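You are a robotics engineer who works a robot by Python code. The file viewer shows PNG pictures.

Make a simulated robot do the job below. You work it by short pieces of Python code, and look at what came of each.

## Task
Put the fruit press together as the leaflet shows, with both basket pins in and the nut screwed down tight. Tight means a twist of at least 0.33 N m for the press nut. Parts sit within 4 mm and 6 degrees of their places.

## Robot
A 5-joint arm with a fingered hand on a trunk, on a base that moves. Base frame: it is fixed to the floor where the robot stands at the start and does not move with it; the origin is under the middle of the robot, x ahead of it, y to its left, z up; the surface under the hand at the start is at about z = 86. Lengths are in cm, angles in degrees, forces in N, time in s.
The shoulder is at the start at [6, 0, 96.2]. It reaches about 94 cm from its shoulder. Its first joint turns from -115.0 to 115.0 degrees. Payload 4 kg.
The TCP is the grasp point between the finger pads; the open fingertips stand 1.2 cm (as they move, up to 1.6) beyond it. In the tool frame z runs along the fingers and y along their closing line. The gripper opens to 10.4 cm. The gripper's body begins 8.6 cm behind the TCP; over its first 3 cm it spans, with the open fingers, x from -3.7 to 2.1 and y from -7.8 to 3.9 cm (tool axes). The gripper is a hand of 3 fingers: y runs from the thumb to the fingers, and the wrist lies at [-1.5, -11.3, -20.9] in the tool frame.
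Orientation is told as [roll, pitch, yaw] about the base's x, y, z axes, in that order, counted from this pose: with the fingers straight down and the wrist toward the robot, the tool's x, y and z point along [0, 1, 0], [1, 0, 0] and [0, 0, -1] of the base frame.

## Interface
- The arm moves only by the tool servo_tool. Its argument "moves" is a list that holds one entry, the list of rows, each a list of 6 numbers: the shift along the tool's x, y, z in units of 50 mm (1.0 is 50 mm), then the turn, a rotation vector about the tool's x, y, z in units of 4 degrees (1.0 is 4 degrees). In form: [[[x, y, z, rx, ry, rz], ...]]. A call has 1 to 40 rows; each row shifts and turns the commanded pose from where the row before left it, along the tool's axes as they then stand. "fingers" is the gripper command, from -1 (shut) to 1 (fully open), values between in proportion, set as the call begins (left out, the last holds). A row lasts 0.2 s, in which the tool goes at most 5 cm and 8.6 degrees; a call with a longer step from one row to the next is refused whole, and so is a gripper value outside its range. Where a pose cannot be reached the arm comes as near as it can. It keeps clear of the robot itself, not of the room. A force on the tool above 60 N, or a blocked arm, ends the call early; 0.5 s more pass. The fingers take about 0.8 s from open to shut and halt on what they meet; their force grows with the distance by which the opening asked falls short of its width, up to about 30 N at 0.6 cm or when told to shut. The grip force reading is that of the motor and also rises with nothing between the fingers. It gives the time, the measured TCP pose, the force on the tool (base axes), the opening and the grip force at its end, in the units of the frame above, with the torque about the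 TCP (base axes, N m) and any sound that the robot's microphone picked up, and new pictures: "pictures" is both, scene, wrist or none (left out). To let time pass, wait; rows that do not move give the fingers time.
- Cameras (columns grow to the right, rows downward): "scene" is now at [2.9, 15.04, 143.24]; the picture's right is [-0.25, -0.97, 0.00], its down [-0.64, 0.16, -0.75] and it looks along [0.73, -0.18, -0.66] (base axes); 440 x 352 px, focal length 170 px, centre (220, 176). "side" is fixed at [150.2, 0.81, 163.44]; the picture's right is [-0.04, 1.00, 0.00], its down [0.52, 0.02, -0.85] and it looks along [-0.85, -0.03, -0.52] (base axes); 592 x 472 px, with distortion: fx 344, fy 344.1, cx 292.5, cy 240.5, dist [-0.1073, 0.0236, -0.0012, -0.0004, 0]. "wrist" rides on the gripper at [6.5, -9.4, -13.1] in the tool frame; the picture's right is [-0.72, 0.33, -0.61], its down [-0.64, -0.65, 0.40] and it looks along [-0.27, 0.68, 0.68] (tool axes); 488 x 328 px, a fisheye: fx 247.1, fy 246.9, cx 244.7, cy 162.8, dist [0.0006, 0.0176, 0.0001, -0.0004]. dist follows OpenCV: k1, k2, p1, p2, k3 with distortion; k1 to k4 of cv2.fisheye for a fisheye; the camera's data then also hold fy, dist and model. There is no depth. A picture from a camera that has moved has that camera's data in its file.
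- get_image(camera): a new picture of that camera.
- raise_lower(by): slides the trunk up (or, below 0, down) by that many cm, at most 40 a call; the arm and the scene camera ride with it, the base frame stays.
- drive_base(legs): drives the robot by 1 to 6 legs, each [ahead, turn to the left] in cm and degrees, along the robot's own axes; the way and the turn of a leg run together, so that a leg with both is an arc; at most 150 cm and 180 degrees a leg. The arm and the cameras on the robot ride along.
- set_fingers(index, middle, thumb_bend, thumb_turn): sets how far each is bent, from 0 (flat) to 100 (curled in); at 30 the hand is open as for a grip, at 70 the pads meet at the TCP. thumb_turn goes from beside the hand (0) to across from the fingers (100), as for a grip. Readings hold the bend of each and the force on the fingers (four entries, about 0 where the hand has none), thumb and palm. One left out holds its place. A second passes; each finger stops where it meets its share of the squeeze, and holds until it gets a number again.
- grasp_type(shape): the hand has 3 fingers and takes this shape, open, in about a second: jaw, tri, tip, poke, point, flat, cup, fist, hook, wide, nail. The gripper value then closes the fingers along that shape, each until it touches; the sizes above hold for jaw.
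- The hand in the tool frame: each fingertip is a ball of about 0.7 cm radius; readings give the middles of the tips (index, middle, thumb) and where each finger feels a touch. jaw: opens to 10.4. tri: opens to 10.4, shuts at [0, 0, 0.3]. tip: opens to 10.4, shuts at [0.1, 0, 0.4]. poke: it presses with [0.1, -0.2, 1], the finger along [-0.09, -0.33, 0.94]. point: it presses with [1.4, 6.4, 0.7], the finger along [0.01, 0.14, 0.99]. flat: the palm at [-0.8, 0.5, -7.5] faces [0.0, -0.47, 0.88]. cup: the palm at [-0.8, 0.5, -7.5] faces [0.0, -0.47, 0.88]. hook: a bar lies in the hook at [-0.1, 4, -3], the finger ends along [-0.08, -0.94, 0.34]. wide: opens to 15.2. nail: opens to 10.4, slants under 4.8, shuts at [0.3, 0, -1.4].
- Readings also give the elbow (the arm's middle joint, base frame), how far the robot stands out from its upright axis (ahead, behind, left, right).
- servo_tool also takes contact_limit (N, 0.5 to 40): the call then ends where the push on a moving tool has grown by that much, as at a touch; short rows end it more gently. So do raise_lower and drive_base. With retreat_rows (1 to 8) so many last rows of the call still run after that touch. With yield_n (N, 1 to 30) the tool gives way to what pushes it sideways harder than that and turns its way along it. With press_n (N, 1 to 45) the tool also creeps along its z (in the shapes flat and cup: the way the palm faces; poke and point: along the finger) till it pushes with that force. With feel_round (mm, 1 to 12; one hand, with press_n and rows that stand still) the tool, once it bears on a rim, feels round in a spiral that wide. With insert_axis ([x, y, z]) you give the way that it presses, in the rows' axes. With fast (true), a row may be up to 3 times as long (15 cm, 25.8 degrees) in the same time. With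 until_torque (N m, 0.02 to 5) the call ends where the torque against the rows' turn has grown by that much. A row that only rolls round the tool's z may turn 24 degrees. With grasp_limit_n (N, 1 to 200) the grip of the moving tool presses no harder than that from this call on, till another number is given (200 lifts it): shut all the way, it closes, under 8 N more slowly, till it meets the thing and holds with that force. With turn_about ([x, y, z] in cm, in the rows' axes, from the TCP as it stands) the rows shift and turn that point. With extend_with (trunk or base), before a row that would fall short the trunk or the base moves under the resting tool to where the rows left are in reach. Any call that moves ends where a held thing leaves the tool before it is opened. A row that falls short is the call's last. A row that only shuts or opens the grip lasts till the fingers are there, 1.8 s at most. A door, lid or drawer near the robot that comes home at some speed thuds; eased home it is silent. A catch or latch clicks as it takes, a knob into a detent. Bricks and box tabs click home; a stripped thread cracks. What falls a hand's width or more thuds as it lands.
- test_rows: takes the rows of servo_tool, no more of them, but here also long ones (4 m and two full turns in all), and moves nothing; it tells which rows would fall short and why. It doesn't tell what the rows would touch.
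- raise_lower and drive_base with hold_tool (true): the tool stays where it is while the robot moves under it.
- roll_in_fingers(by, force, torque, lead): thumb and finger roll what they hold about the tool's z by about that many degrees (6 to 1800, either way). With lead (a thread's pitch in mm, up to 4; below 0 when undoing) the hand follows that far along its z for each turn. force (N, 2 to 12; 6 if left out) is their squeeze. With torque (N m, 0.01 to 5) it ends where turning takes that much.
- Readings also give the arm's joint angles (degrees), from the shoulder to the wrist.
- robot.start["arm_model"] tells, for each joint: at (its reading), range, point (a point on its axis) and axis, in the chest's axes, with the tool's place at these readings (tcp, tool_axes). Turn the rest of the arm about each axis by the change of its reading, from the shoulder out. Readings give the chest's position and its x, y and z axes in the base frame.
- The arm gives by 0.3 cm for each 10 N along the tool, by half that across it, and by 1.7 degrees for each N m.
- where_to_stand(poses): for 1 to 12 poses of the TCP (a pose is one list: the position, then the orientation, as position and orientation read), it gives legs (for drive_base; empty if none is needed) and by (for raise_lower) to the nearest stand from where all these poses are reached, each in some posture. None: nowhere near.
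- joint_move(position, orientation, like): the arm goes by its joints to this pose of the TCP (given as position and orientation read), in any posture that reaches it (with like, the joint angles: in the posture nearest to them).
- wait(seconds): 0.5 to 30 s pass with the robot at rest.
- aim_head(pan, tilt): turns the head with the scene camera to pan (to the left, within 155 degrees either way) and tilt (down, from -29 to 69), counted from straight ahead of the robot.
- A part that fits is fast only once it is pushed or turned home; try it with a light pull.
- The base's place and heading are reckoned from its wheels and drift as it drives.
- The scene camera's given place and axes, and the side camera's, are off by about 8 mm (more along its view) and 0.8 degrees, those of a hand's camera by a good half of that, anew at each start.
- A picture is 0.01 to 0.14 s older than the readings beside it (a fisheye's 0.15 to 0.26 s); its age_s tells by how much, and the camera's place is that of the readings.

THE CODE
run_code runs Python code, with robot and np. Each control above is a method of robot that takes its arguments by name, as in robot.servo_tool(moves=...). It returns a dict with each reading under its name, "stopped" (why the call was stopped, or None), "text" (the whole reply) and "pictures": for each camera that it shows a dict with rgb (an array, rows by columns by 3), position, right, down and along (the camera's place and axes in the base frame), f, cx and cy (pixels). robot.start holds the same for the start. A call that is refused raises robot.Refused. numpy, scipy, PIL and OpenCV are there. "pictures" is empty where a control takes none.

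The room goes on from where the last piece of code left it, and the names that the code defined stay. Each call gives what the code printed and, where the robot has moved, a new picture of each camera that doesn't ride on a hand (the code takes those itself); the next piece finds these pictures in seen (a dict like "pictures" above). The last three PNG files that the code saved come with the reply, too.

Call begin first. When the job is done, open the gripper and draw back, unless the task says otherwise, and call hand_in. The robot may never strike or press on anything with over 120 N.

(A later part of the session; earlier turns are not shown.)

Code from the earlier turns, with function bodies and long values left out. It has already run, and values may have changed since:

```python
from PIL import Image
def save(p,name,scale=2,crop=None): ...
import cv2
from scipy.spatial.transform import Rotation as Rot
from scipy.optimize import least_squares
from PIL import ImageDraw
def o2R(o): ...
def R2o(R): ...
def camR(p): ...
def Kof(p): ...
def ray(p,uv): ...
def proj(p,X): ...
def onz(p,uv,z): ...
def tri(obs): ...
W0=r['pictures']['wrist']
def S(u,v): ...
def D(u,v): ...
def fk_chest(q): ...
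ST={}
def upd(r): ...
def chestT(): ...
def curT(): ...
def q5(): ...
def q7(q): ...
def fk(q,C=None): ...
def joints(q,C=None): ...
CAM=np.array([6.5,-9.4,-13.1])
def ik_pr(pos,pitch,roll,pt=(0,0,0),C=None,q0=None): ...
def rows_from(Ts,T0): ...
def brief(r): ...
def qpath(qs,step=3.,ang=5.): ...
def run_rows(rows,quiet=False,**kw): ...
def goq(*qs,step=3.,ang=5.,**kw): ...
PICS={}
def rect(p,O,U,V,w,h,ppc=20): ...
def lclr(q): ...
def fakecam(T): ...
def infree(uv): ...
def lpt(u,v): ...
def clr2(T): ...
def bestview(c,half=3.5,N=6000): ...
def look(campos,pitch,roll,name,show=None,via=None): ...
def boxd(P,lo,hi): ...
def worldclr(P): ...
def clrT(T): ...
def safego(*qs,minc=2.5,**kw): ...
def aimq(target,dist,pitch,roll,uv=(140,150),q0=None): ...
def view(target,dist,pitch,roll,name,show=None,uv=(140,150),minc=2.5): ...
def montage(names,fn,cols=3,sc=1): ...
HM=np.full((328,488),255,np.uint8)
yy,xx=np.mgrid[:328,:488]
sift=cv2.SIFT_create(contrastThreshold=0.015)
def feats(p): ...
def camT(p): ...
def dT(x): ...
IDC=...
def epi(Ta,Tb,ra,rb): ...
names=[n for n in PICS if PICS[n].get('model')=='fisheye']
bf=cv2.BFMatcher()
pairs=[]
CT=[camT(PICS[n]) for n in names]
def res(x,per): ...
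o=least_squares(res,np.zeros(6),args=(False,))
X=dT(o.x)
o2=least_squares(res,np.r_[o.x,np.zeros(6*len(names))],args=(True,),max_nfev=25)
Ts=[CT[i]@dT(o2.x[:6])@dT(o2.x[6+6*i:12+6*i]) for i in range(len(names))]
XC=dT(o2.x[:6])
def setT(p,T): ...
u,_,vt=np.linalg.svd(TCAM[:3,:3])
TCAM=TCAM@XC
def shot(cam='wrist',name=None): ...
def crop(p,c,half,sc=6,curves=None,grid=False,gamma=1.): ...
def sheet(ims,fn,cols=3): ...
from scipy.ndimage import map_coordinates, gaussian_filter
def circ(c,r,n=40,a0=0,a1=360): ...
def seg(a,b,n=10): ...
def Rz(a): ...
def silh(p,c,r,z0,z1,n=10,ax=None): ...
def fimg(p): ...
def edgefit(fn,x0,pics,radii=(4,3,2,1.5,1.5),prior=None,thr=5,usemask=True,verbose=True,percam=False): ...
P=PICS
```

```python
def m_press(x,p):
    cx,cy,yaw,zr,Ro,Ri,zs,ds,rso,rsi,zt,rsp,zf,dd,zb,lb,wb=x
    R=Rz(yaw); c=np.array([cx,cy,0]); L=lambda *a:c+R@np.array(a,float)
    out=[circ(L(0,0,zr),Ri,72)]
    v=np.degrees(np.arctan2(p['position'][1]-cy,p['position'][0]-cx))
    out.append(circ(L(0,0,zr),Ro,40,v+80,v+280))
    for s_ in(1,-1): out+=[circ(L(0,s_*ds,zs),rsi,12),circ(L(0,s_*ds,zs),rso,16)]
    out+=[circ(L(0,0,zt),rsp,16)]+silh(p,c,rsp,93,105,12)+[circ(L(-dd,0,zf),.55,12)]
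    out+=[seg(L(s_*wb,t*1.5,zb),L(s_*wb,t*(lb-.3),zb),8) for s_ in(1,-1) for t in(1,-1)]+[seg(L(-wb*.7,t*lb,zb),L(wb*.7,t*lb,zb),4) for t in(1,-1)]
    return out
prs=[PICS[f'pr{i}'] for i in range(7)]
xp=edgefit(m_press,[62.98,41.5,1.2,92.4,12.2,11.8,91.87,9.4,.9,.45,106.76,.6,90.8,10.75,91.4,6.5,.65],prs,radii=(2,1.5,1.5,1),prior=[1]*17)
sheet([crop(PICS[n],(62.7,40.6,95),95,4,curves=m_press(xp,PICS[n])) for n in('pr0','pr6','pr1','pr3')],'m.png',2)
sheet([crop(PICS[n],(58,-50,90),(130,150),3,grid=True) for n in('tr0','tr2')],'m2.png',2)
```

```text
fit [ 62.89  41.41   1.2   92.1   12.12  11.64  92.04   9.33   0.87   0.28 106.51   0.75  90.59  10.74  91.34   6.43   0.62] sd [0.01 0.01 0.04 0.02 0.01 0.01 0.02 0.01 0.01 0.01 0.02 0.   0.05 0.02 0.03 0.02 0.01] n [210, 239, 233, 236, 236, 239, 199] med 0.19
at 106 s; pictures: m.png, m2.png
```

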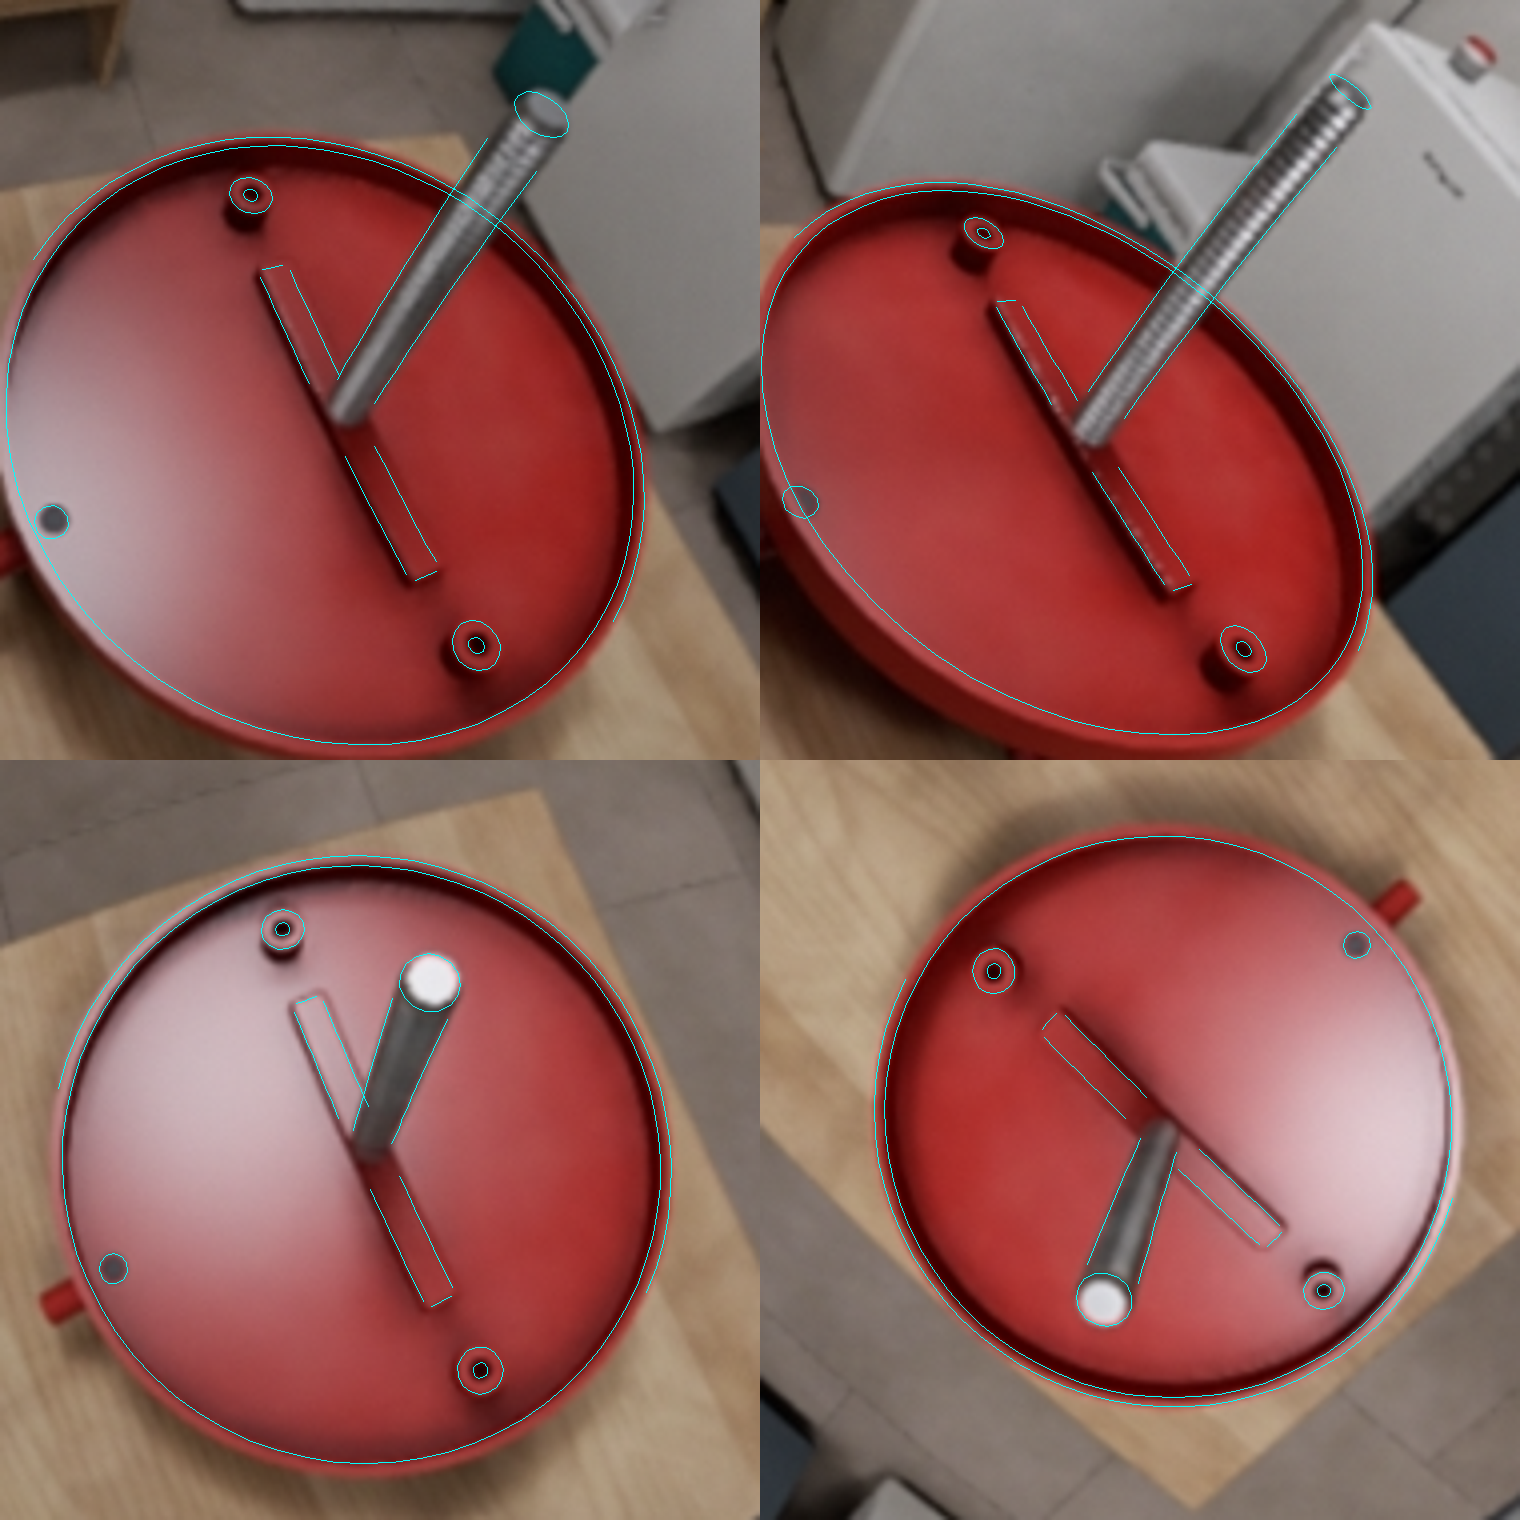

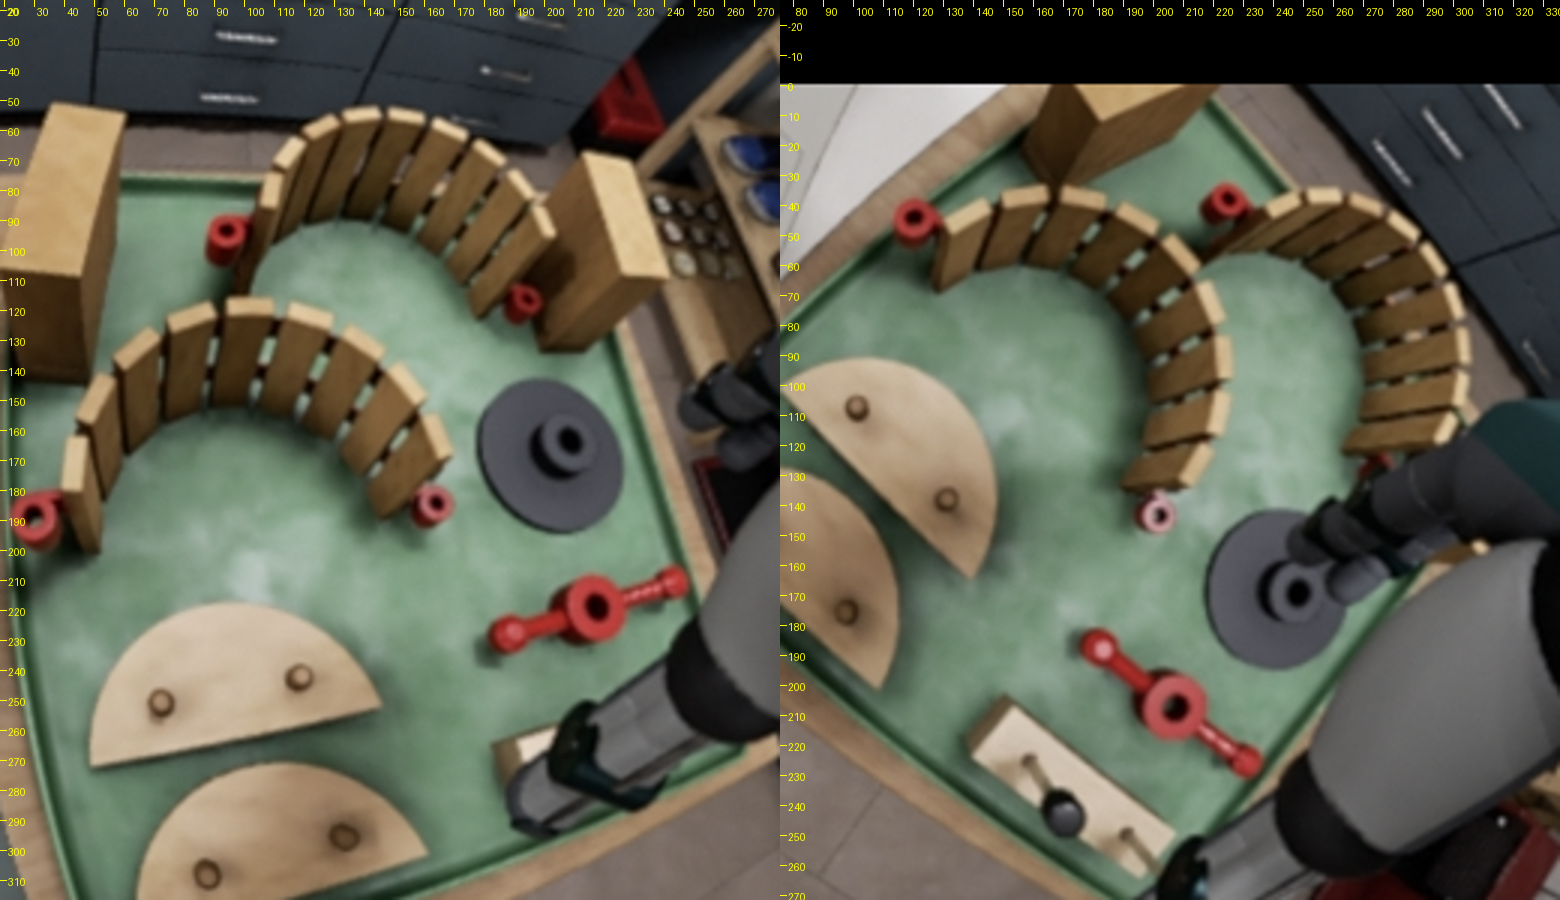

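```python
def T2(a,b,n=''): 
    X,e=tri([(P['tr0'],a),(P['tr2'],b)]); print(n,X,e); return X
T2((72,250.5),(101,107),'B knobL');T2((118,242),(131,138),'B knobR');T2((145,251.5),(139,164),'B corner R')
T2((133,295),(97.5,175),'A knobR');T2((160,301),(108,200),'A corner R')
T2((29.5,188),(120,43.5),'near lug hi');T2((163.5,184),(201.5,143.5),'near lug lo')
T2((93.5,93),(224.5,38),'far lug hi')
T2((123,121),(204,55),'stave?');T2((139,131),(219,71),'stave?');T2((101,117.5),(194,43),'stave?')
T2((208,163),(248,169),'disc hole');T2((217,218),(207.5,207),'nut hole');T2((188,227),(182,187),'nut ballL');T2((242,210),(231,225),'nut ballR')
sheet([crop(PICS[n],c,(110,110),3.5,grid=True) for n,c in(('tr1',(48,-58,90)),('tr8',(66,-50,90)),('tr5',(48,-55,90)),('tr4',(60,-50,90)))],'m2.png',2)
```

```text
B knobL [ 48.74 -36.6   89.18] [0.2, 0.1]
B knobR [ 48.47 -43.03  88.71] [0.3, 0.3]
B corner R [ 46.31 -46.56  88.07] [0.0, 0.0]
A knobR [ 41.14 -42.62  89.13] [0.4, 0.3]
A corner R [ 38.94 -46.2   88.01] [0.2, 0.2]
near lug hi [ 55.74 -33.15  94.77] [0.2, 0.2]
near lug lo [ 55.05 -51.77  89.72] [0.5, 0.4]
far lug hi [ 68.07 -42.26  94.3 ] [0.6, 0.5]
stave? [ 56.51 -42.07 106.64] [2.8, 2.5]
stave? [ 57.13 -44.19 104.58] [7.3, 6.7]
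stave? [ 57.45 -40.58 105.45] [0.7, 0.6]
disc hole [ 57.67 -61.48  88.88] [0.4, 0.4]
nut hole [ 48.   -59.71  88.81] [0.4, 0.4]
nut ballL [ 47.92 -54.01  88.91] [0.5, 0.4]
nut ballR [ 48.08 -65.98  88.09] [0.3, 0.3]
at 106 s; pictures: m2.png
```

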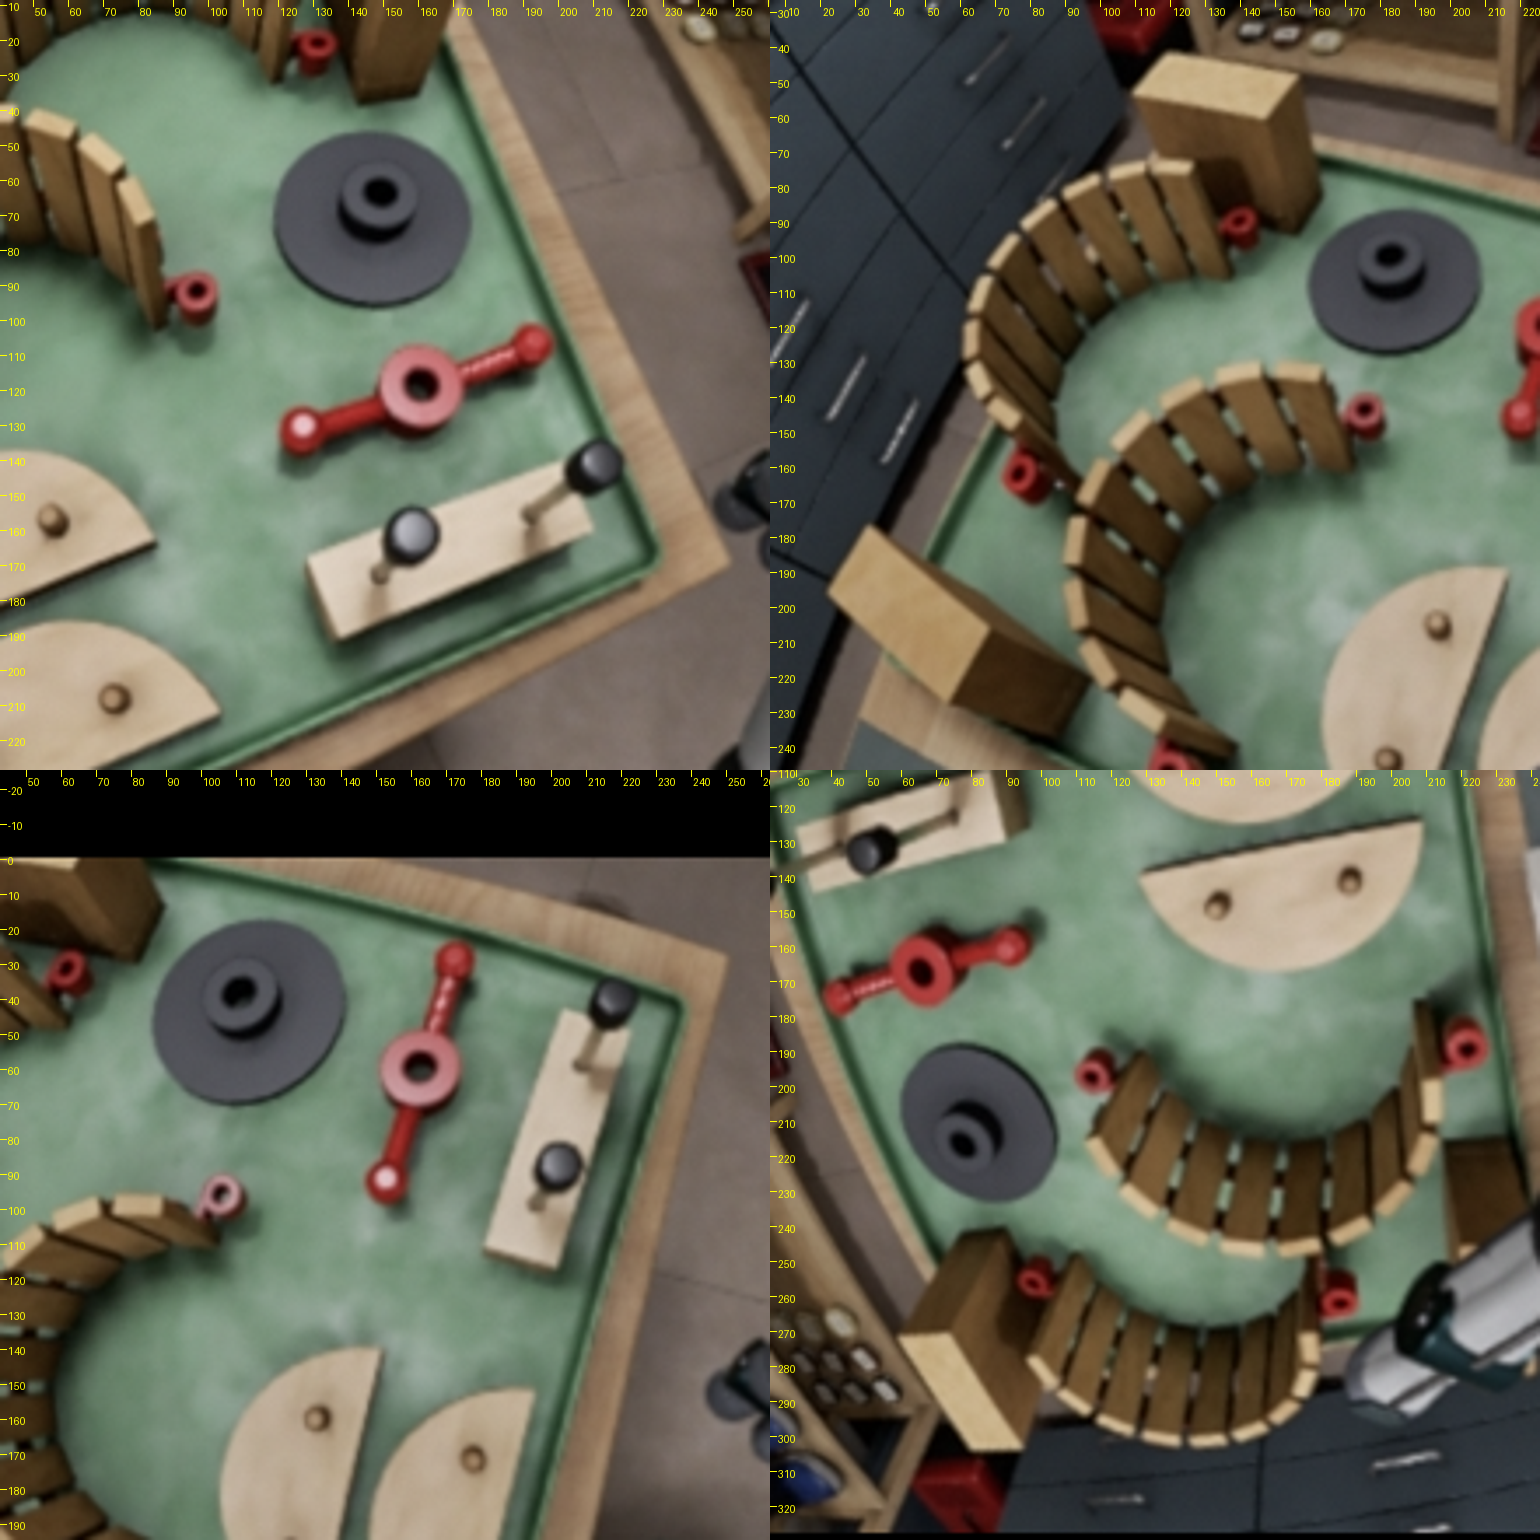

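```python
def TT(n,**k):
    X,e=tri([(P[a],b) for a,b in k.items()]); print(n,X,e); return X
TT('blkL nr',tr0=(45,108.5),tr8=(68,205.5));TT('blkL fr',tr0=(60,54.5),tr8=(34.5,176.5));TT('blkL fl',tr0=(36,50.5),tr8=(22,196))
TT('blkR nl',tr0=(225,108.5),tr8=(147.5,60.5),tr4=(70,270));TT('blkR nr',tr0=(241,109),tr8=(157,48),tr4=(59,271.5));TT('blkR fl',tr0=(212,67),tr8=(109,53.5),tr4=(94.5,304));
TT('blkR bottom nl',tr0=(198,134),tr1=(143.5,38),tr5=(82,30))
TT('near mid stave',tr0=(101,118),tr8=(100,165),tr4=(173,251))
TT('far mid stave',tr0=(153,54.5),tr8=(67,111),tr4=(146,301))
TT('near end stave bottom',tr0=(146,189),tr1=(87,102),tr5=(104,110))
TT('pin1 head',tr1=(158.5,160.5),tr5=(202,87),tr4=(49,134));TT('pin2 head',tr1=(212,140),tr5=(217,39))
TT('pin1 foot',tr1=(149.5,173),tr5=(195.5,98),tr4=(75,123));TT('pin2 foot',tr1=(192,156),tr5=(208.5,58.5))
TT('far lo lug',tr0=(193.5,115.5),tr1=(131.5,21),tr8=(139.5,89.5))
def frame(cx,cy,yaw):
    R=Rz(yaw); c=np.array([cx,cy,0.]); return lambda A:c+np.array(A,float)@R.T
def m_board(x,p,knobs=True):
    cx,cy,yaw,zt,R,d,kx,ky,kz,kr=x; L=frame(cx,cy,yaw); a=np.degrees(np.arccos(d/R)); h=np.sqrt(R*R-d*d)
    o=[L(circ((0,0,zt),R,30,-a+2,a-2)),L(seg((d,-h+.3,zt),(d,h-.3,zt),16))]
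    if knobs: o+=[L(circ((kx,s_*ky,kz),kr,10)) for s_ in(1,-1)]
    return o
def m_basket(x,p,bottom=True):
    cx,cy,yaw,zt,Ri,Ro,sw,da,dl,zh,zl,rl,rh,zb=x; o=[]
    for k in range(-4,5):
        L=frame(cx,cy,yaw+k*da)
        o+=[L(seg((r_,-sw+.25,zt),(r_,sw-.25,zt),4)) for r_ in(Ri,Ro)]+[L(seg((Ri+.2,s_*sw,zt),(Ro-.2,s_*sw,zt),2)) for s_ in(1,-1)]
        if bottom: o.append(L(seg((Ri,-sw+.25,zb),(Ri,sw-.25,zb),3)))
    L=frame(cx,cy,yaw)
    o+=[L(circ((0,dl,zh),rl,14)),L(circ((0,dl,zh),rh,10)),L(circ((0,-dl,zl),rl,14)),L(circ((0,-dl,zl),rh,10))]
    return o
def m_block(x,p):
    cx,cy,yaw,zt,l,w=x; L=frame(cx,cy,yaw)
    return [L(seg((-l+.3,s_*w,zt),(l-.3,s_*w,zt),12)) for s_ in(1,-1)]+[L(seg((s_*l,-w+.3,zt),(s_*l,w-.3,zt),6)) for s_ in(1,-1)]
def m_disc(x,p):
    cx,cy,z1,R,z2,rh,ri=x; return [circ((cx,cy,z1),R,36),circ((cx,cy,z2),rh,20),circ((cx,cy,z2),ri,14)]
def sph(p,c,r,n=14):
    d=np.array(c)-p['position']; d/=np.linalg.norm(d); u=np.cross(d,[0.3,0.2,1.3]); u=np.cross(d,[1,0,0]) if np.linalg.norm(u)<.3 else u; u/=np.linalg.norm(u); v=np.cross(d,u); a=np.linspace(0,2*np.pi,n)
    return np.array(c)+r*(np.cos(a)[:,None]*u+np.sin(a)[:,None]*v)
def m_nut(x,p):
    cx,cy,yaw,zt,rh,ri,db,zb,rb=x; L=frame(cx,cy,yaw)
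    return [circ((cx,cy,zt),rh,20),circ((cx,cy,zt),ri,14)]+[sph(p,L((0,s_*db,zb)),rb) for s_ in(1,-1)]
trs=[PICS[n] for n in['t1']+[f'tr{i}' for i in range(9)]]
xB=edgefit(m_board,[45.6,-39.9,-2.4,87.9,6.8,.75,3.0,3.2,89,.55],trs,prior=[1,1,3,1,.5,.2,.5,.5,1,.2])
xA=edgefit(m_board,[38.2,-39.4,-1,87.9,6.8,.75,3.0,3.2,89,.55],trs,prior=[1,1,3,1,.5,.2,.5,.5,1,.2])
xD=edgefit(m_disc,[57.67,-61.5,87.1,4.4,88.9,1.6,.8],trs,prior=[1]*7)
xN=edgefit(m_nut,[48,-59.75,0.8,88.8,1.8,.75,5.9,88.3,.9],trs,prior=[1,1,5,1,1,1,1,1,1])
```

```text
blkL nr [ 64.11 -35.57  97.06] [0.2, 0.1]
blkL fr [ 72.64 -37.22  96.98] [0.4, 0.4]
blkL fl [ 74.85 -33.63  95.59] [0.1, 0.1]
blkR nl [ 66.78 -66.4   93.02] [1.7, 1.0, 2.2]
blkR nr [ 65.5  -68.22  94.82] [0.5, 0.6, 0.5]
blkR fl [ 75.13 -64.87  94.86] [0.7, 0.4, 0.9]
blkR bottom nl [ 64.89 -63.32  86.15] [0.3, 0.8, 0.5]
near mid stave [ 58.72 -41.12 102.64] [2.9, 3.7, 1.2]
far mid stave [ 48.66 -38.01 120.62] [31.7, 4.3, 9.7]
near end stave bottom [ 55.68 -50.03  86.31] [0.2, 0.8, 1.0]
pin1 head [ 40.97 -54.43  98.17] [0.2, 0.2, 0.1]
pin2 head [ 40.76 -61.65  97.62] [0.1, 0.1]
pin1 foot [ 40.92 -54.63  89.53] [0.4, 0.3, 0.1]
pin2 foot [ 40.6  -61.75  89.25] [0.4, 0.4]
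far lo lug [ 67.1  -61.26  89.38] [0.6, 0.3, 0.6]
fit [ 45.57 -39.7   -2.46  88.16   7.01   0.89   2.98   3.2   89.06   0.62] sd [0.02 0.01 0.08 0.04 0.02 0.02 0.02 0.01 0.06 0.01] n [66, 66, 59, 66, 66, 66, 66, 66, 66, 62] med 0.12
fit [ 38.21 -39.37  -2.49  88.21   6.99   0.87   2.96   3.19  89.08   0.61] sd [0.02 0.01 0.08 0.04 0.02 0.02 0.02 0.01 0.06 0.01] n [66, 61, 66, 66, 66, 66, 66, 66, 66, 16] med 0.13
fit [ 57.54 -61.48  86.97   5.1   88.98   1.83   0.67] sd [0.02 0.03 0.05 0.01 0.05 0.01 0.01] n [70, 70, 70, 26, 70, 70, 69, 70, 70, 70] med 0.23
fit [ 47.84 -59.74   0.91  88.85   1.88   0.69   5.92  89.02   0.91] sd [0.01 0.02 0.1  0.04 0.01 0.01 0.01 0.05 0.01] n [61, 53, 61, 54, 62, 60, 62, 62, 62, 61] med 0.25
at 106 s; pictures: none, as the robot has not moved
```

```python
def score(fn,x,pics):
    t=0
    for p in pics:
        if 'gm' not in p:
            im=fimg(p); gy,gx=np.gradient(im,axis=(0,1)); p['gm']=(gx,gy)
        U=[proj(p,c) for c in fn(x,p)]; Tn=np.vstack([np.gradient(u,axis=0) for u in U]); U=np.vstack(U); N=np.c_[-Tn[:,1],Tn[:,0]]; N/=np.linalg.norm(N,axis=1)[:,None]+1e-9
        g=0
        for c in range(3): g=g+(map_coordinates(p['gm'][0][...,c],U.T[::-1],order=1)*N[:,0]+map_coordinates(p['gm'][1][...,c],U.T[::-1],order=1)*N[:,1])**2
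        m=map_coordinates(p.get('mask',HM) if p.get('model')=='fisheye' else np.ones(p['rgb'].shape[:2]),U.T[::-1],order=0)>0
        t+=np.sum(np.minimum(np.sqrt(g),50)*m)
    return t
b0=np.array([55.4,-42.46,-2.1,95,7.2,8.0,1.1,20,9.32,94.5,89.6,.95,.4,86.4])
for z in np.arange(93.5,97.5,.5):
    b=b0.copy(); b[3]=z; print(z,int(score(m_basket,b,trs)),int(score(m_block,[68.9,-34.7,-3,z,4.6,1.65],trs)),int(score(m_block,[70.2,-65.9,-3,z,4.6,1.65],trs)))
xK1=edgefit(m_basket,b0,trs,prior=[1,1,3,1,.5,.5,.3,1,.3,1,1,.2,.2,.5])
b=xK1.copy(); b[:3]=[67.6,-51.7,-2.8]
xK2=edgefit(m_basket,b,trs,prior=[1,1,3,1,.5,.5,.3,1,.3,1,1,.2,.2,.5])
xL=edgefit(m_block,[69.2,-34.7,-3,96,4.6,1.65],trs,radii=(6,5,4,3,2,1.5),prior=[2,2,5,2,1,1])
xR=edgefit(m_block,[70.2,-65.9,-3,95.5,4.6,1.65],trs,radii=(6,5,4,3,2,1.5),prior=[2,2,5,2,1,1])
def allm(p): return m_basket(xK1,p)+m_basket(xK2,p)+m_block(xL,p)+m_block(xR,p)+m_board(xA,p)+m_board(xB,p)+m_disc(xD,p)+m_nut(xN,p)
sheet([crop(PICS[n],c,(125,110),3,curves=allm(PICS[n])) for n,c in(('tr0',(62,-50,90)),('tr8',(66,-50,90)),('tr5',(52,-50,90)),('tr4',(60,-50,90)))],'m2.png',2)
```

```text
93.5 36616 1132 800
94.0 41625 1224 1476
94.5 43758 1335 2456
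95.0 38683 1530 5688
95.5 45954 1826 5676
96.0 55358 2113 3461
96.5 35299 3651 1989
97.0 32269 4124 1824
fit [ 55.41 -42.44  -2.6   95.8    7.19   7.18   1.06  19.95   9.36  94.28  89.9    0.91   0.29  86.67] sd [0.01 0.   0.05 0.02 0.01 0.01 0.01 0.03 0.01 0.03 0.04 0.01 0.01 0.03] n [177, 177, 110, 179, 153, 178, 176, 175, 177, 177] med 0.18
fit [ 67.43 -51.68  -4.71  95.81   7.14   7.13   1.35  19.39   9.35  94.14  89.93   0.98   0.3   86.69] sd [0.02 0.01 0.09 0.03 0.01 0.01 0.01 0.04 0.01 0.04 0.04 0.01 0.01 0.04] n [108, 180, 69, 144, 1, 173, 106, 115, 180, 180] med 0.2
fit [ 69.22 -34.65 -10.69  96.43   4.54   1.83] sd [0.07 0.01 0.19 0.08 0.02 0.01] n [34, 36, 0, 8, 0, 0, 11, 35, 27, 36] med 0.14
fit [ 69.02 -65.04  -2.59  96.39   4.66   1.9 ] sd [0.07 0.08 0.28 0.08 0.02 0.01] n [18, 36, 0, 0, 30, 36, 1, 0, 36, 36] med 0.13
at 106 s; pictures: m2.png
```

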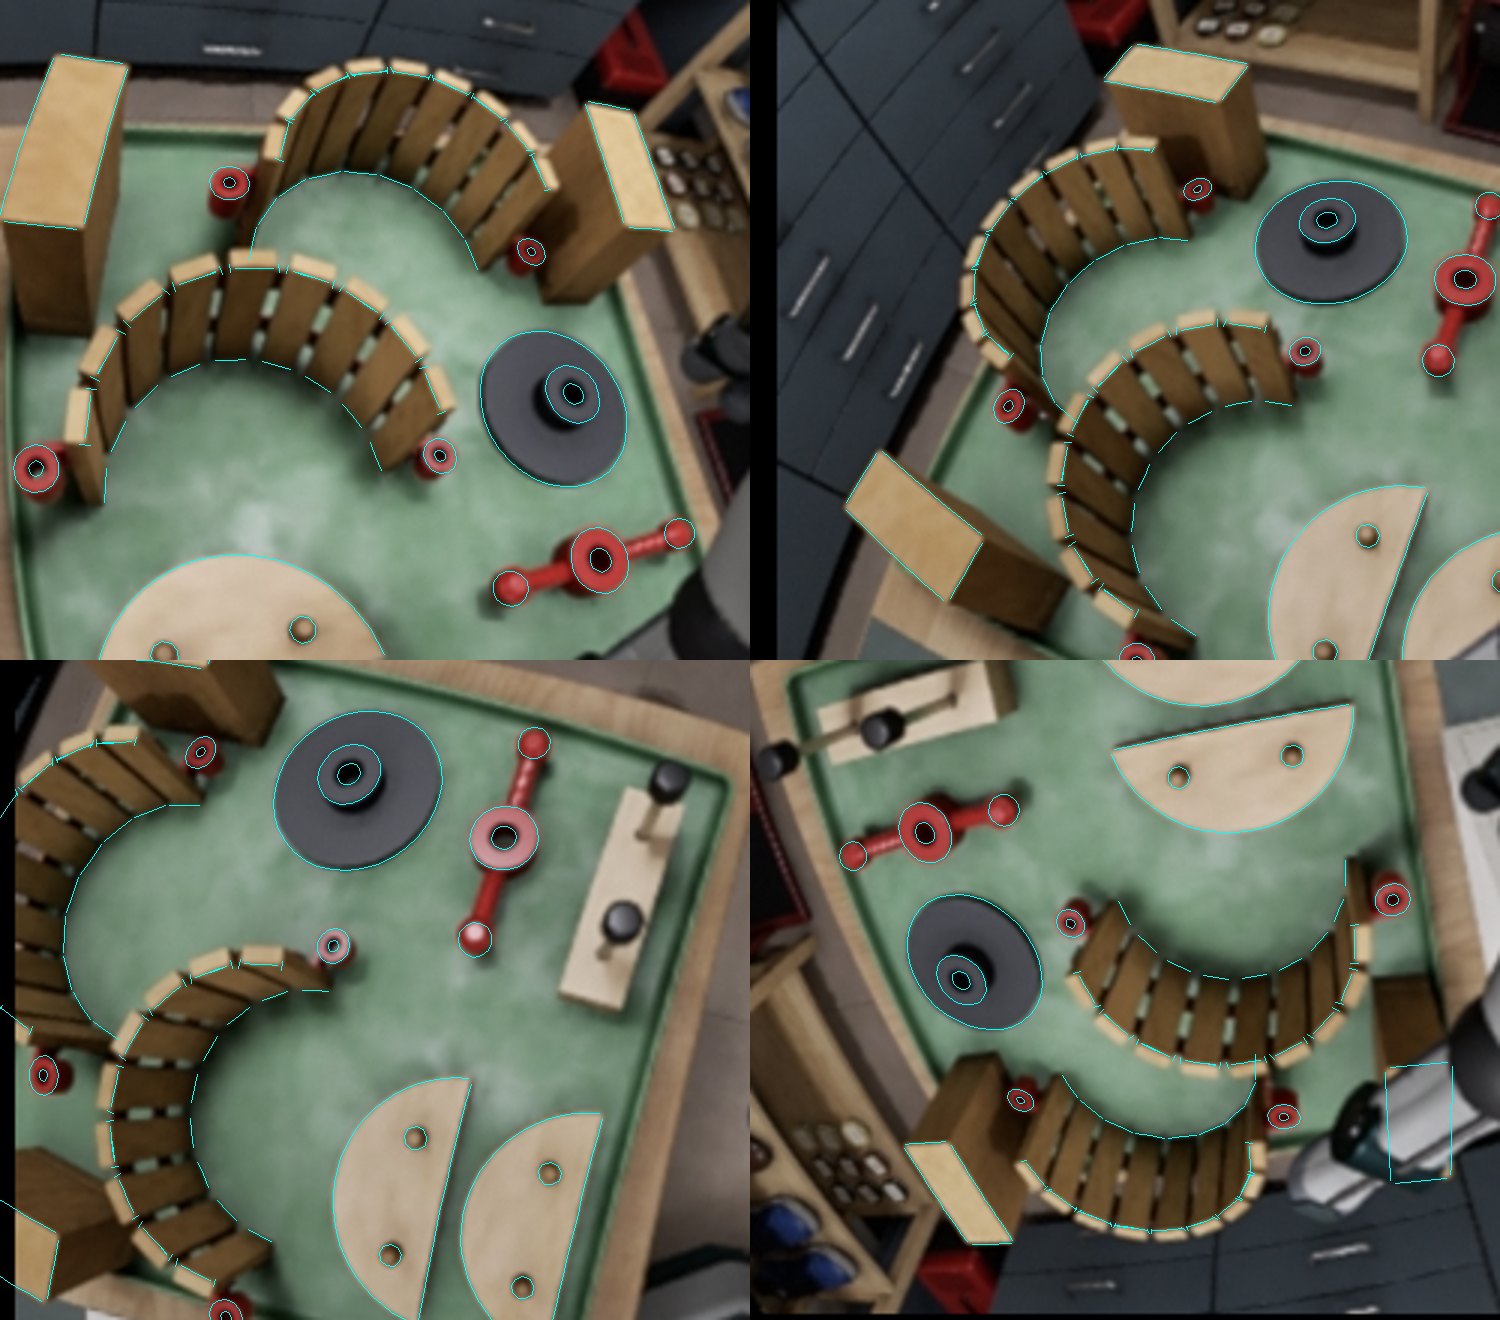

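```python
b=xK1.copy(); b[4:8]=[7.2,8.0,1.1,20]
xK1=edgefit(m_basket,b,trs,radii=(1.5,1,1),prior=[1,1,3,1,.5,.5,.3,1,.3,1,1,.2,.2,.5])
b=xK1.copy(); b[:3]=[67.43,-51.68,-4.5]
xK2=edgefit(m_basket,b,trs,radii=(1.5,1.5,1,1),prior=[1,1,3,1,.5,.5,.3,1,.3,1,1,.2,.2,.5])
q,e=ik_pr(np.array((45,25,125)),143,0); safego(q)
Z=[[0]*6]
GT={}
for shp in('tri','tip','wide','jaw'):
    upd(robot.grasp_type(shape=shp)); GT[shp]=[]
    for g in(1,.75,.5,.25,0,-.25,-.5,-.75,-.9,-1) if shp in('jaw','wide') else (1,0,-.5,-1):
        upd(robot.servo_tool(moves=[Z*3],fingers=g)); GT[shp].append((g,ST['grip_width'],np.array(ST['fingertips'])))
        print(shp,g,ST['grip_width'],ST['grasp_force'],ST['bend'],ST['fingertips'])
```

```text
fit [ 55.43 -42.43  -2.55  95.84   7.16   8.02   1.03  19.99   9.37  94.27  89.88   0.91   0.29  86.7 ] sd [0.01 0.   0.04 0.02 0.01 0.01 0.01 0.02 0.01 0.04 0.04 0.01 0.01 0.03] n [179, 177, 110, 179, 147, 178, 180, 181, 179, 179] med 0.17
fit [ 67.43 -51.68  -4.4   95.83   7.14   8.1    1.1   20.01   9.37  94.21  89.88   0.98   0.3   86.7 ] sd [0.02 0.01 0.07 0.03 0.01 0.01 0.01 0.04 0.01 0.04 0.04 0.01 0.01 0.04] n [109, 181, 66, 142, 8, 176, 101, 114, 177, 181] med 0.18
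t 108.0 pos [44.78, 24.8, 124.99] ori [-0.1, -0.3, 30.8] F [0.1, -0.2, -0.7] M [0.02, -0.02, 0.02] w 10.37 gf 0.1 q [-30.6  -8.  108.   42.7  -0.2] stop: None
tri 1 10.2 0.1 [31.0, 30.0, 30.0, 97.0] [[0.87, 5.87, 0.33], [-0.86, 5.9, 0.31], [-0.02, -6.0, 0.2]]
tri 0 5.16 0.1 [50.0, 50.0, 50.0, 100.0] [[0.85, 3.28, 0.38], [-0.82, 3.29, 0.22], [-0.06, -3.38, 0.29]]
tri -0.5 2.62 0.0 [60.0, 60.0, 61.0, 100.0] [[0.92, 2.01, 0.44], [-0.86, 2.0, 0.39], [0.04, -2.05, 0.32]]
tri -1 0.0 30.0 [72.0, 74.0, 74.0, 100.0] [[1.09, 0.01, 0.04], [-1.01, -0.44, -0.09], [0.19, 1.06, -0.33]]
tip 1 9.35 0.1 [33.0, 93.0, 35.0, 97.0] [[0.06, 5.38, 0.41], [-0.9, -0.41, -4.67], [0.02, -5.96, 0.04]]
tip 0 5.12 0.1 [50.0, 93.0, 51.0, 100.0] [[0.05, 3.29, 0.37], [-0.9, -0.41, -4.67], [0.0, -3.4, 0.25]]
tip -0.5 2.79 0.0 [60.0, 93.0, 60.0, 100.0] [[0.01, 1.98, 0.36], [-0.9, -0.41, -4.67], [0.0, -2.14, 0.32]]
tip -1 0.01 30.3 [70.0, 96.0, 72.0, 100.0] [[0.19, 0.17, 0.41], [-0.85, -0.41, -5.25], [-0.33, -0.35, 0.25]]
wide 1 15.16 0.1 [14.0, 16.0, 0.0, 100.0] [[0.58, 8.34, -1.53], [-1.05, 8.31, -1.23], [0.0, -8.39, -1.52]]
wide 0.75 13.2 0.1 [22.0, 22.0, 0.0, 100.0] [[0.6, 7.28, -0.57], [-1.11, 7.42, -0.44], [0.01, -7.51, -0.65]]
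wide 0.5 11.31 0.1 [28.0, 27.0, 19.0, 97.0] [[0.57, 6.37, -0.04], [-1.1, 6.41, 0.16], [0.07, -6.49, -0.14]]
wide 0.25 9.66 0.1 [33.0, 34.0, 32.0, 97.0] [[0.59, 5.27, 0.47], [-1.14, 5.39, 0.41], [-0.05, -5.54, 0.3]]
wide 0 7.48 0.1 [41.0, 41.0, 42.0, 99.0] [[0.61, 4.46, 0.45], [-1.02, 4.54, 0.45], [-0.03, -4.65, 0.21]]
wide -0.25 5.63 0.1 [48.0, 48.0, 49.0, 100.0] [[0.58, 3.55, 0.35], [-1.07, 3.48, 0.35], [0.01, -3.58, 0.31]]
wide -0.5 3.81 0.0 [55.0, 56.0, 55.0, 100.0] [[0.58, 2.53, 0.39], [-1.03, 2.58, 0.37], [0.04, -2.66, 0.23]]
wide -0.75 1.97 0.2 [63.0, 63.0, 62.0, 100.0] [[0.59, 1.72, 0.31], [-1.05, 1.6, 0.41], [0.08, -1.65, 0.36]]
wide -0.9 0.56 0.1 [67.0, 67.0, 68.0, 100.0] [[0.68, 0.98, 0.43], [-1.11, 1.04, 0.43], [0.0, -1.12, 0.26]]
wide -1 0.0 29.5 [70.0, 72.0, 71.0, 100.0] [[0.65, 0.3, 0.39], [-0.83, 0.16, 0.26], [-0.07, -0.06, 0.15]]
jaw 1 9.88 0.1 [30.0, 30.0, 34.0, 98.0] [[0.55, 5.81, 0.38], [-1.19, 5.89, 0.43], [-0.03, -5.99, 0.04]]
jaw 0.75 8.86 0.1 [35.0, 35.0, 37.0, 98.0] [[0.53, 5.2, 0.38], [-1.05, 5.27, 0.39], [0.0, -5.29, 0.31]]
jaw 0.5 7.64 0.1 [40.0, 40.0, 41.0, 99.0] [[0.56, 4.62, 0.42], [-1.08, 4.55, 0.4], [-0.06, -4.57, 0.28]]
jaw 0.25 6.44 0.1 [45.0, 45.0, 46.0, 99.0] [[0.57, 3.96, 0.37], [-1.13, 3.94, 0.36], [0.01, -4.02, 0.3]]
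jaw 0 5.14 0.0 [50.0, 51.0, 50.0, 100.0] [[0.57, 3.27, 0.36], [-1.07, 3.35, 0.49], [0.01, -3.5, 0.25]]
jaw -0.25 3.79 0.0 [55.0, 55.0, 55.0, 100.0] [[0.53, 2.62, 0.39], [-1.06, 2.63, 0.38], [0.0, -2.69, 0.34]]
jaw -0.5 2.45 0.1 [60.0, 60.0, 61.0, 100.0] [[0.66, 2.0, 0.42], [-1.12, 2.04, 0.37], [0.04, -1.91, 0.37]]
jaw -0.75 1.4 0.1 [66.0, 66.0, 64.0, 100.0] [[0.56, 1.3, 0.42], [-1.14, 1.27, 0.32], [0.0, -1.39, 0.18]]
jaw -0.9 0.6 0.0 [68.0, 68.0, 68.0, 100.0] [[0.65, 1.04, 0.38], [-1.02, 1.0, 0.42], [-0.03, -1.06, 0.26]]
jaw -1 0.0 30.2 [72.0, 72.0, 74.0, 100.0] [[0.58, -0.01, 0.23], [-1.23, 0.09, 0.16], [-0.27, 0.29, -0.06]]
at 150 s; pictures: scene, side
```

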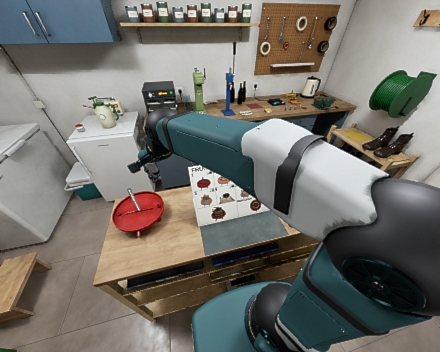

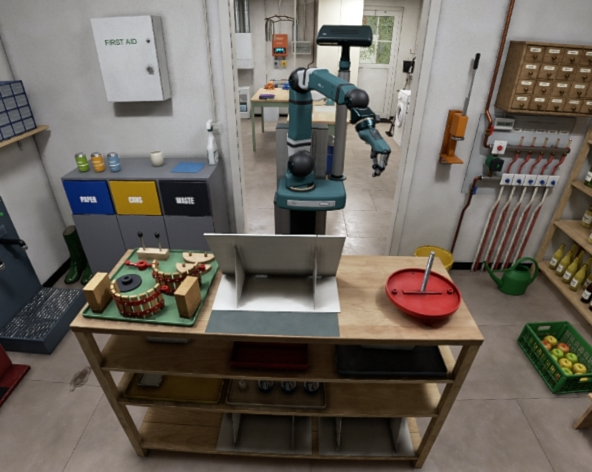

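```python
def gw(w): return float(np.clip(w/5.15-1,-1,1))
def grip(w,n=4,**kw): r=upd(robot.servo_tool(moves=[Z*n],fingers=gw(w),**kw)); return r
grip(6.2)
q,e=ik_pr(np.array((36,10,150)),0,0,pt=(-1.5,-11.3,-20.9)); print(q,e,fk(q)[:3,3],joints(q))
qm,e=ik_pr(np.array((62,10,150)),90,0); print(qm,e)
safego(qm,q)
upd(robot.aim_head(pan=-9,tilt=0))
ims=[]
for ro in(0,45,90,135,170,-90):
    q[4]=ro; goq(q,ang=8,quiet=True); upd(robot.wait(seconds=.5)); p=shot('scene',f'h{ro}'); T=curT()
    cv=[(T@np.r_[t,1])[:3] for t in ST['fingertips']]+[(T@np.r_[CAM,1])[:3]]
    ims.append(crop(p,(T@np.r_[0,-3,-9,1])[:3],(62,85),4,curves=cv,gamma=.7))
sheet(ims,'m.png')
```

```text
[-18.43 -12.96 105.79 -92.83   0.  ] 1.0179998525221643e-11 [ 38.89  12.55 173.49] [[  6.03   0.01 104.06]
 [  6.03   0.   114.06]
 [  2.26  -1.25 147.97]
 [ 36.03  10.   149.95]
 [ 36.03  10.   156.96]]
[-8.6  -9.55 96.9   2.65  0.  ] 1.862943093859882e-09
t 158.6 pos [38.94, 12.81, 173.6] ori [-180.0, -37.2, -161.5] F [-0.1, 0.3, -0.1] M [-0.01, 0.0, -0.03] w 6.37 gf 0.0 q [-18.8 -12.8 105.6 -92.6  -0.3] stop: None
at 177 s; pictures: scene, side, m.png
```

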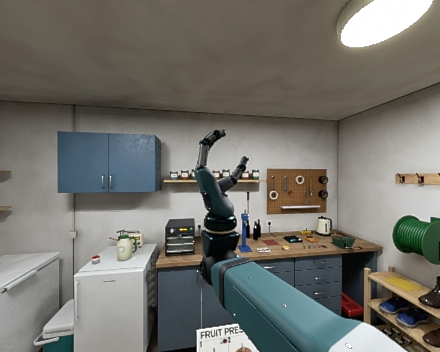

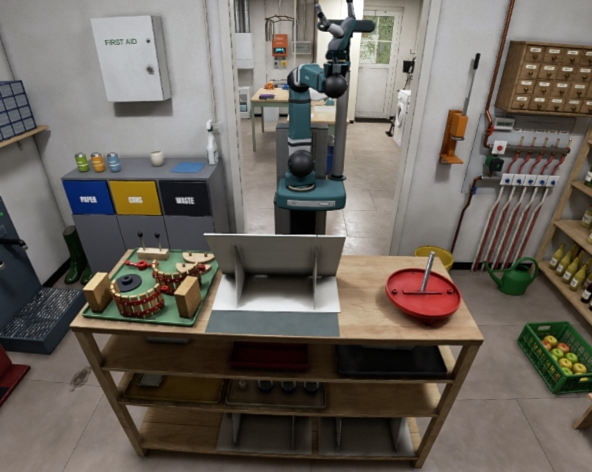

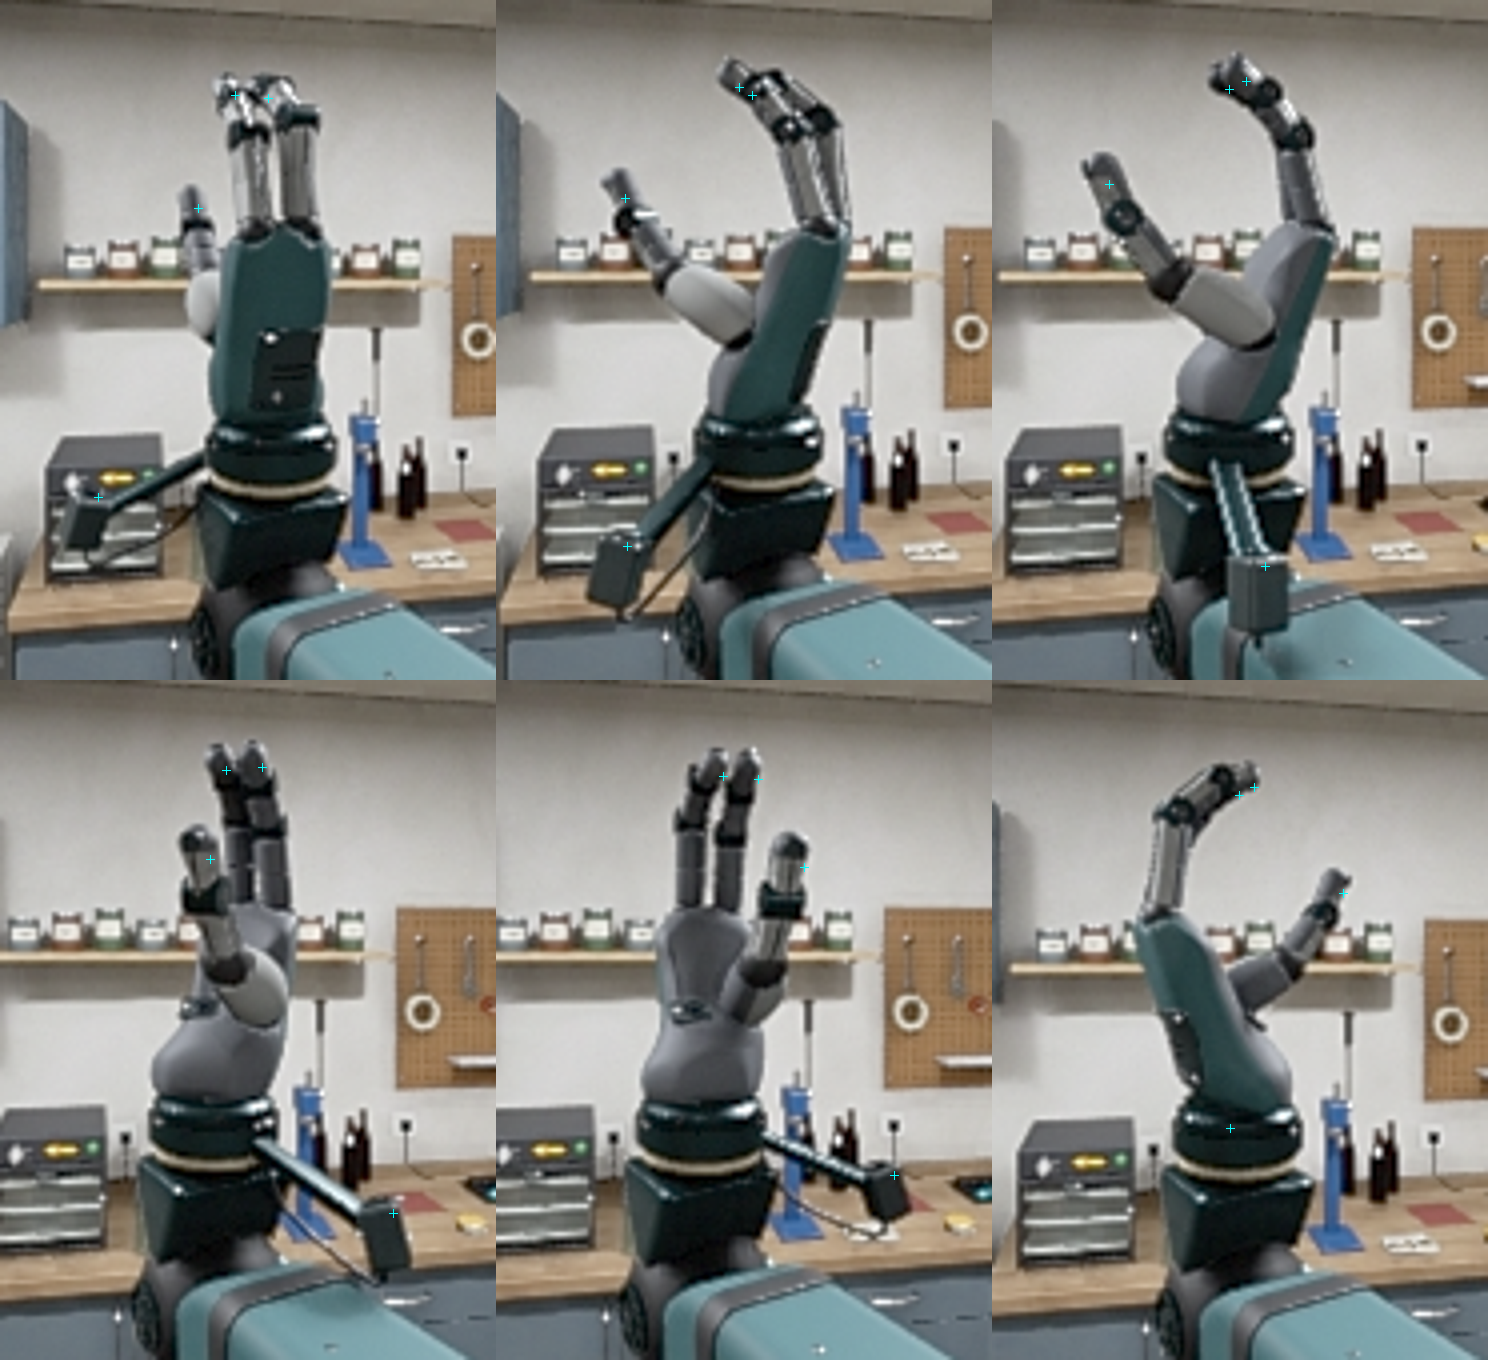

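```python
q[4]=0; goq(q,ang=8,quiet=True)
qh,e=ik_pr(np.array((48,1.5,128)),143,0); print(qh)
safego(qm,qh)
hp=[]
for pan,tilt in((70,55),(140,55),(-70,55),(-140,55),(0,69)):
    upd(robot.aim_head(pan=pan,tilt=tilt)); hp.append(shot('scene',f'hd{pan}'))
def topmap(p,z=0,x0=160,y0=170,w=340,h=290,ppc=2):
    im=rect(p,(x0,y0,z),(0,-1,0),(-1,0,0),w,h,ppc)
    X,Y=np.meshgrid(y0-(np.arange(w*ppc)+.5)/ppc,x0-(np.arange(h*ppc)+.5)/ppc)
    d=(np.stack([Y,X,0*X+z],-1)-p['position'])@p['along']; im[d<10]=0
    im=Image.fromarray(im); dr=ImageDraw.Draw(im)
    for y in range(-150,151,50): dr.line([((y0-y)*ppc,0),((y0-y)*ppc,h*ppc)],fill=(255,255,0)); dr.text(((y0-y)*ppc+2,2),f'y{y}',fill=(255,255,0))
    for x in range(-100,151,50): dr.line([(0,(x0-x)*ppc),(w*ppc,(x0-x)*ppc)],fill=(255,255,0)); dr.text((2,(x0-x)*ppc+2),f'x{x}',fill=(255,255,0))
    return im
sheet([topmap(p) for p in hp[:4]],'m.png',2)
cv=[circ((0,0,z),28.6) for z in(10,25)]
sheet([crop(PICS['t1'],(110,290),(80,60),5,curves=cv),crop(PICS['tr7'],(365,55),(80,60),5,curves=cv)],'m2.png')
print(ST['stands out'])
```

```text
[  0.02 -14.75 109.01  48.74   0.  ]
t 186.0 pos [47.99, 1.92, 128.08] ori [0.4, -0.4, -0.2] F [0.4, -0.4, 0.5] M [0.01, 0.03, -0.02] w 6.37 gf 0.0 q [ -0.4 -14.8 109.1  48.2   0.7] stop: None
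[55.0, 28.6, 32.6, 32.6]
at 198 s; pictures: scene, side, m.png, m2.png
```

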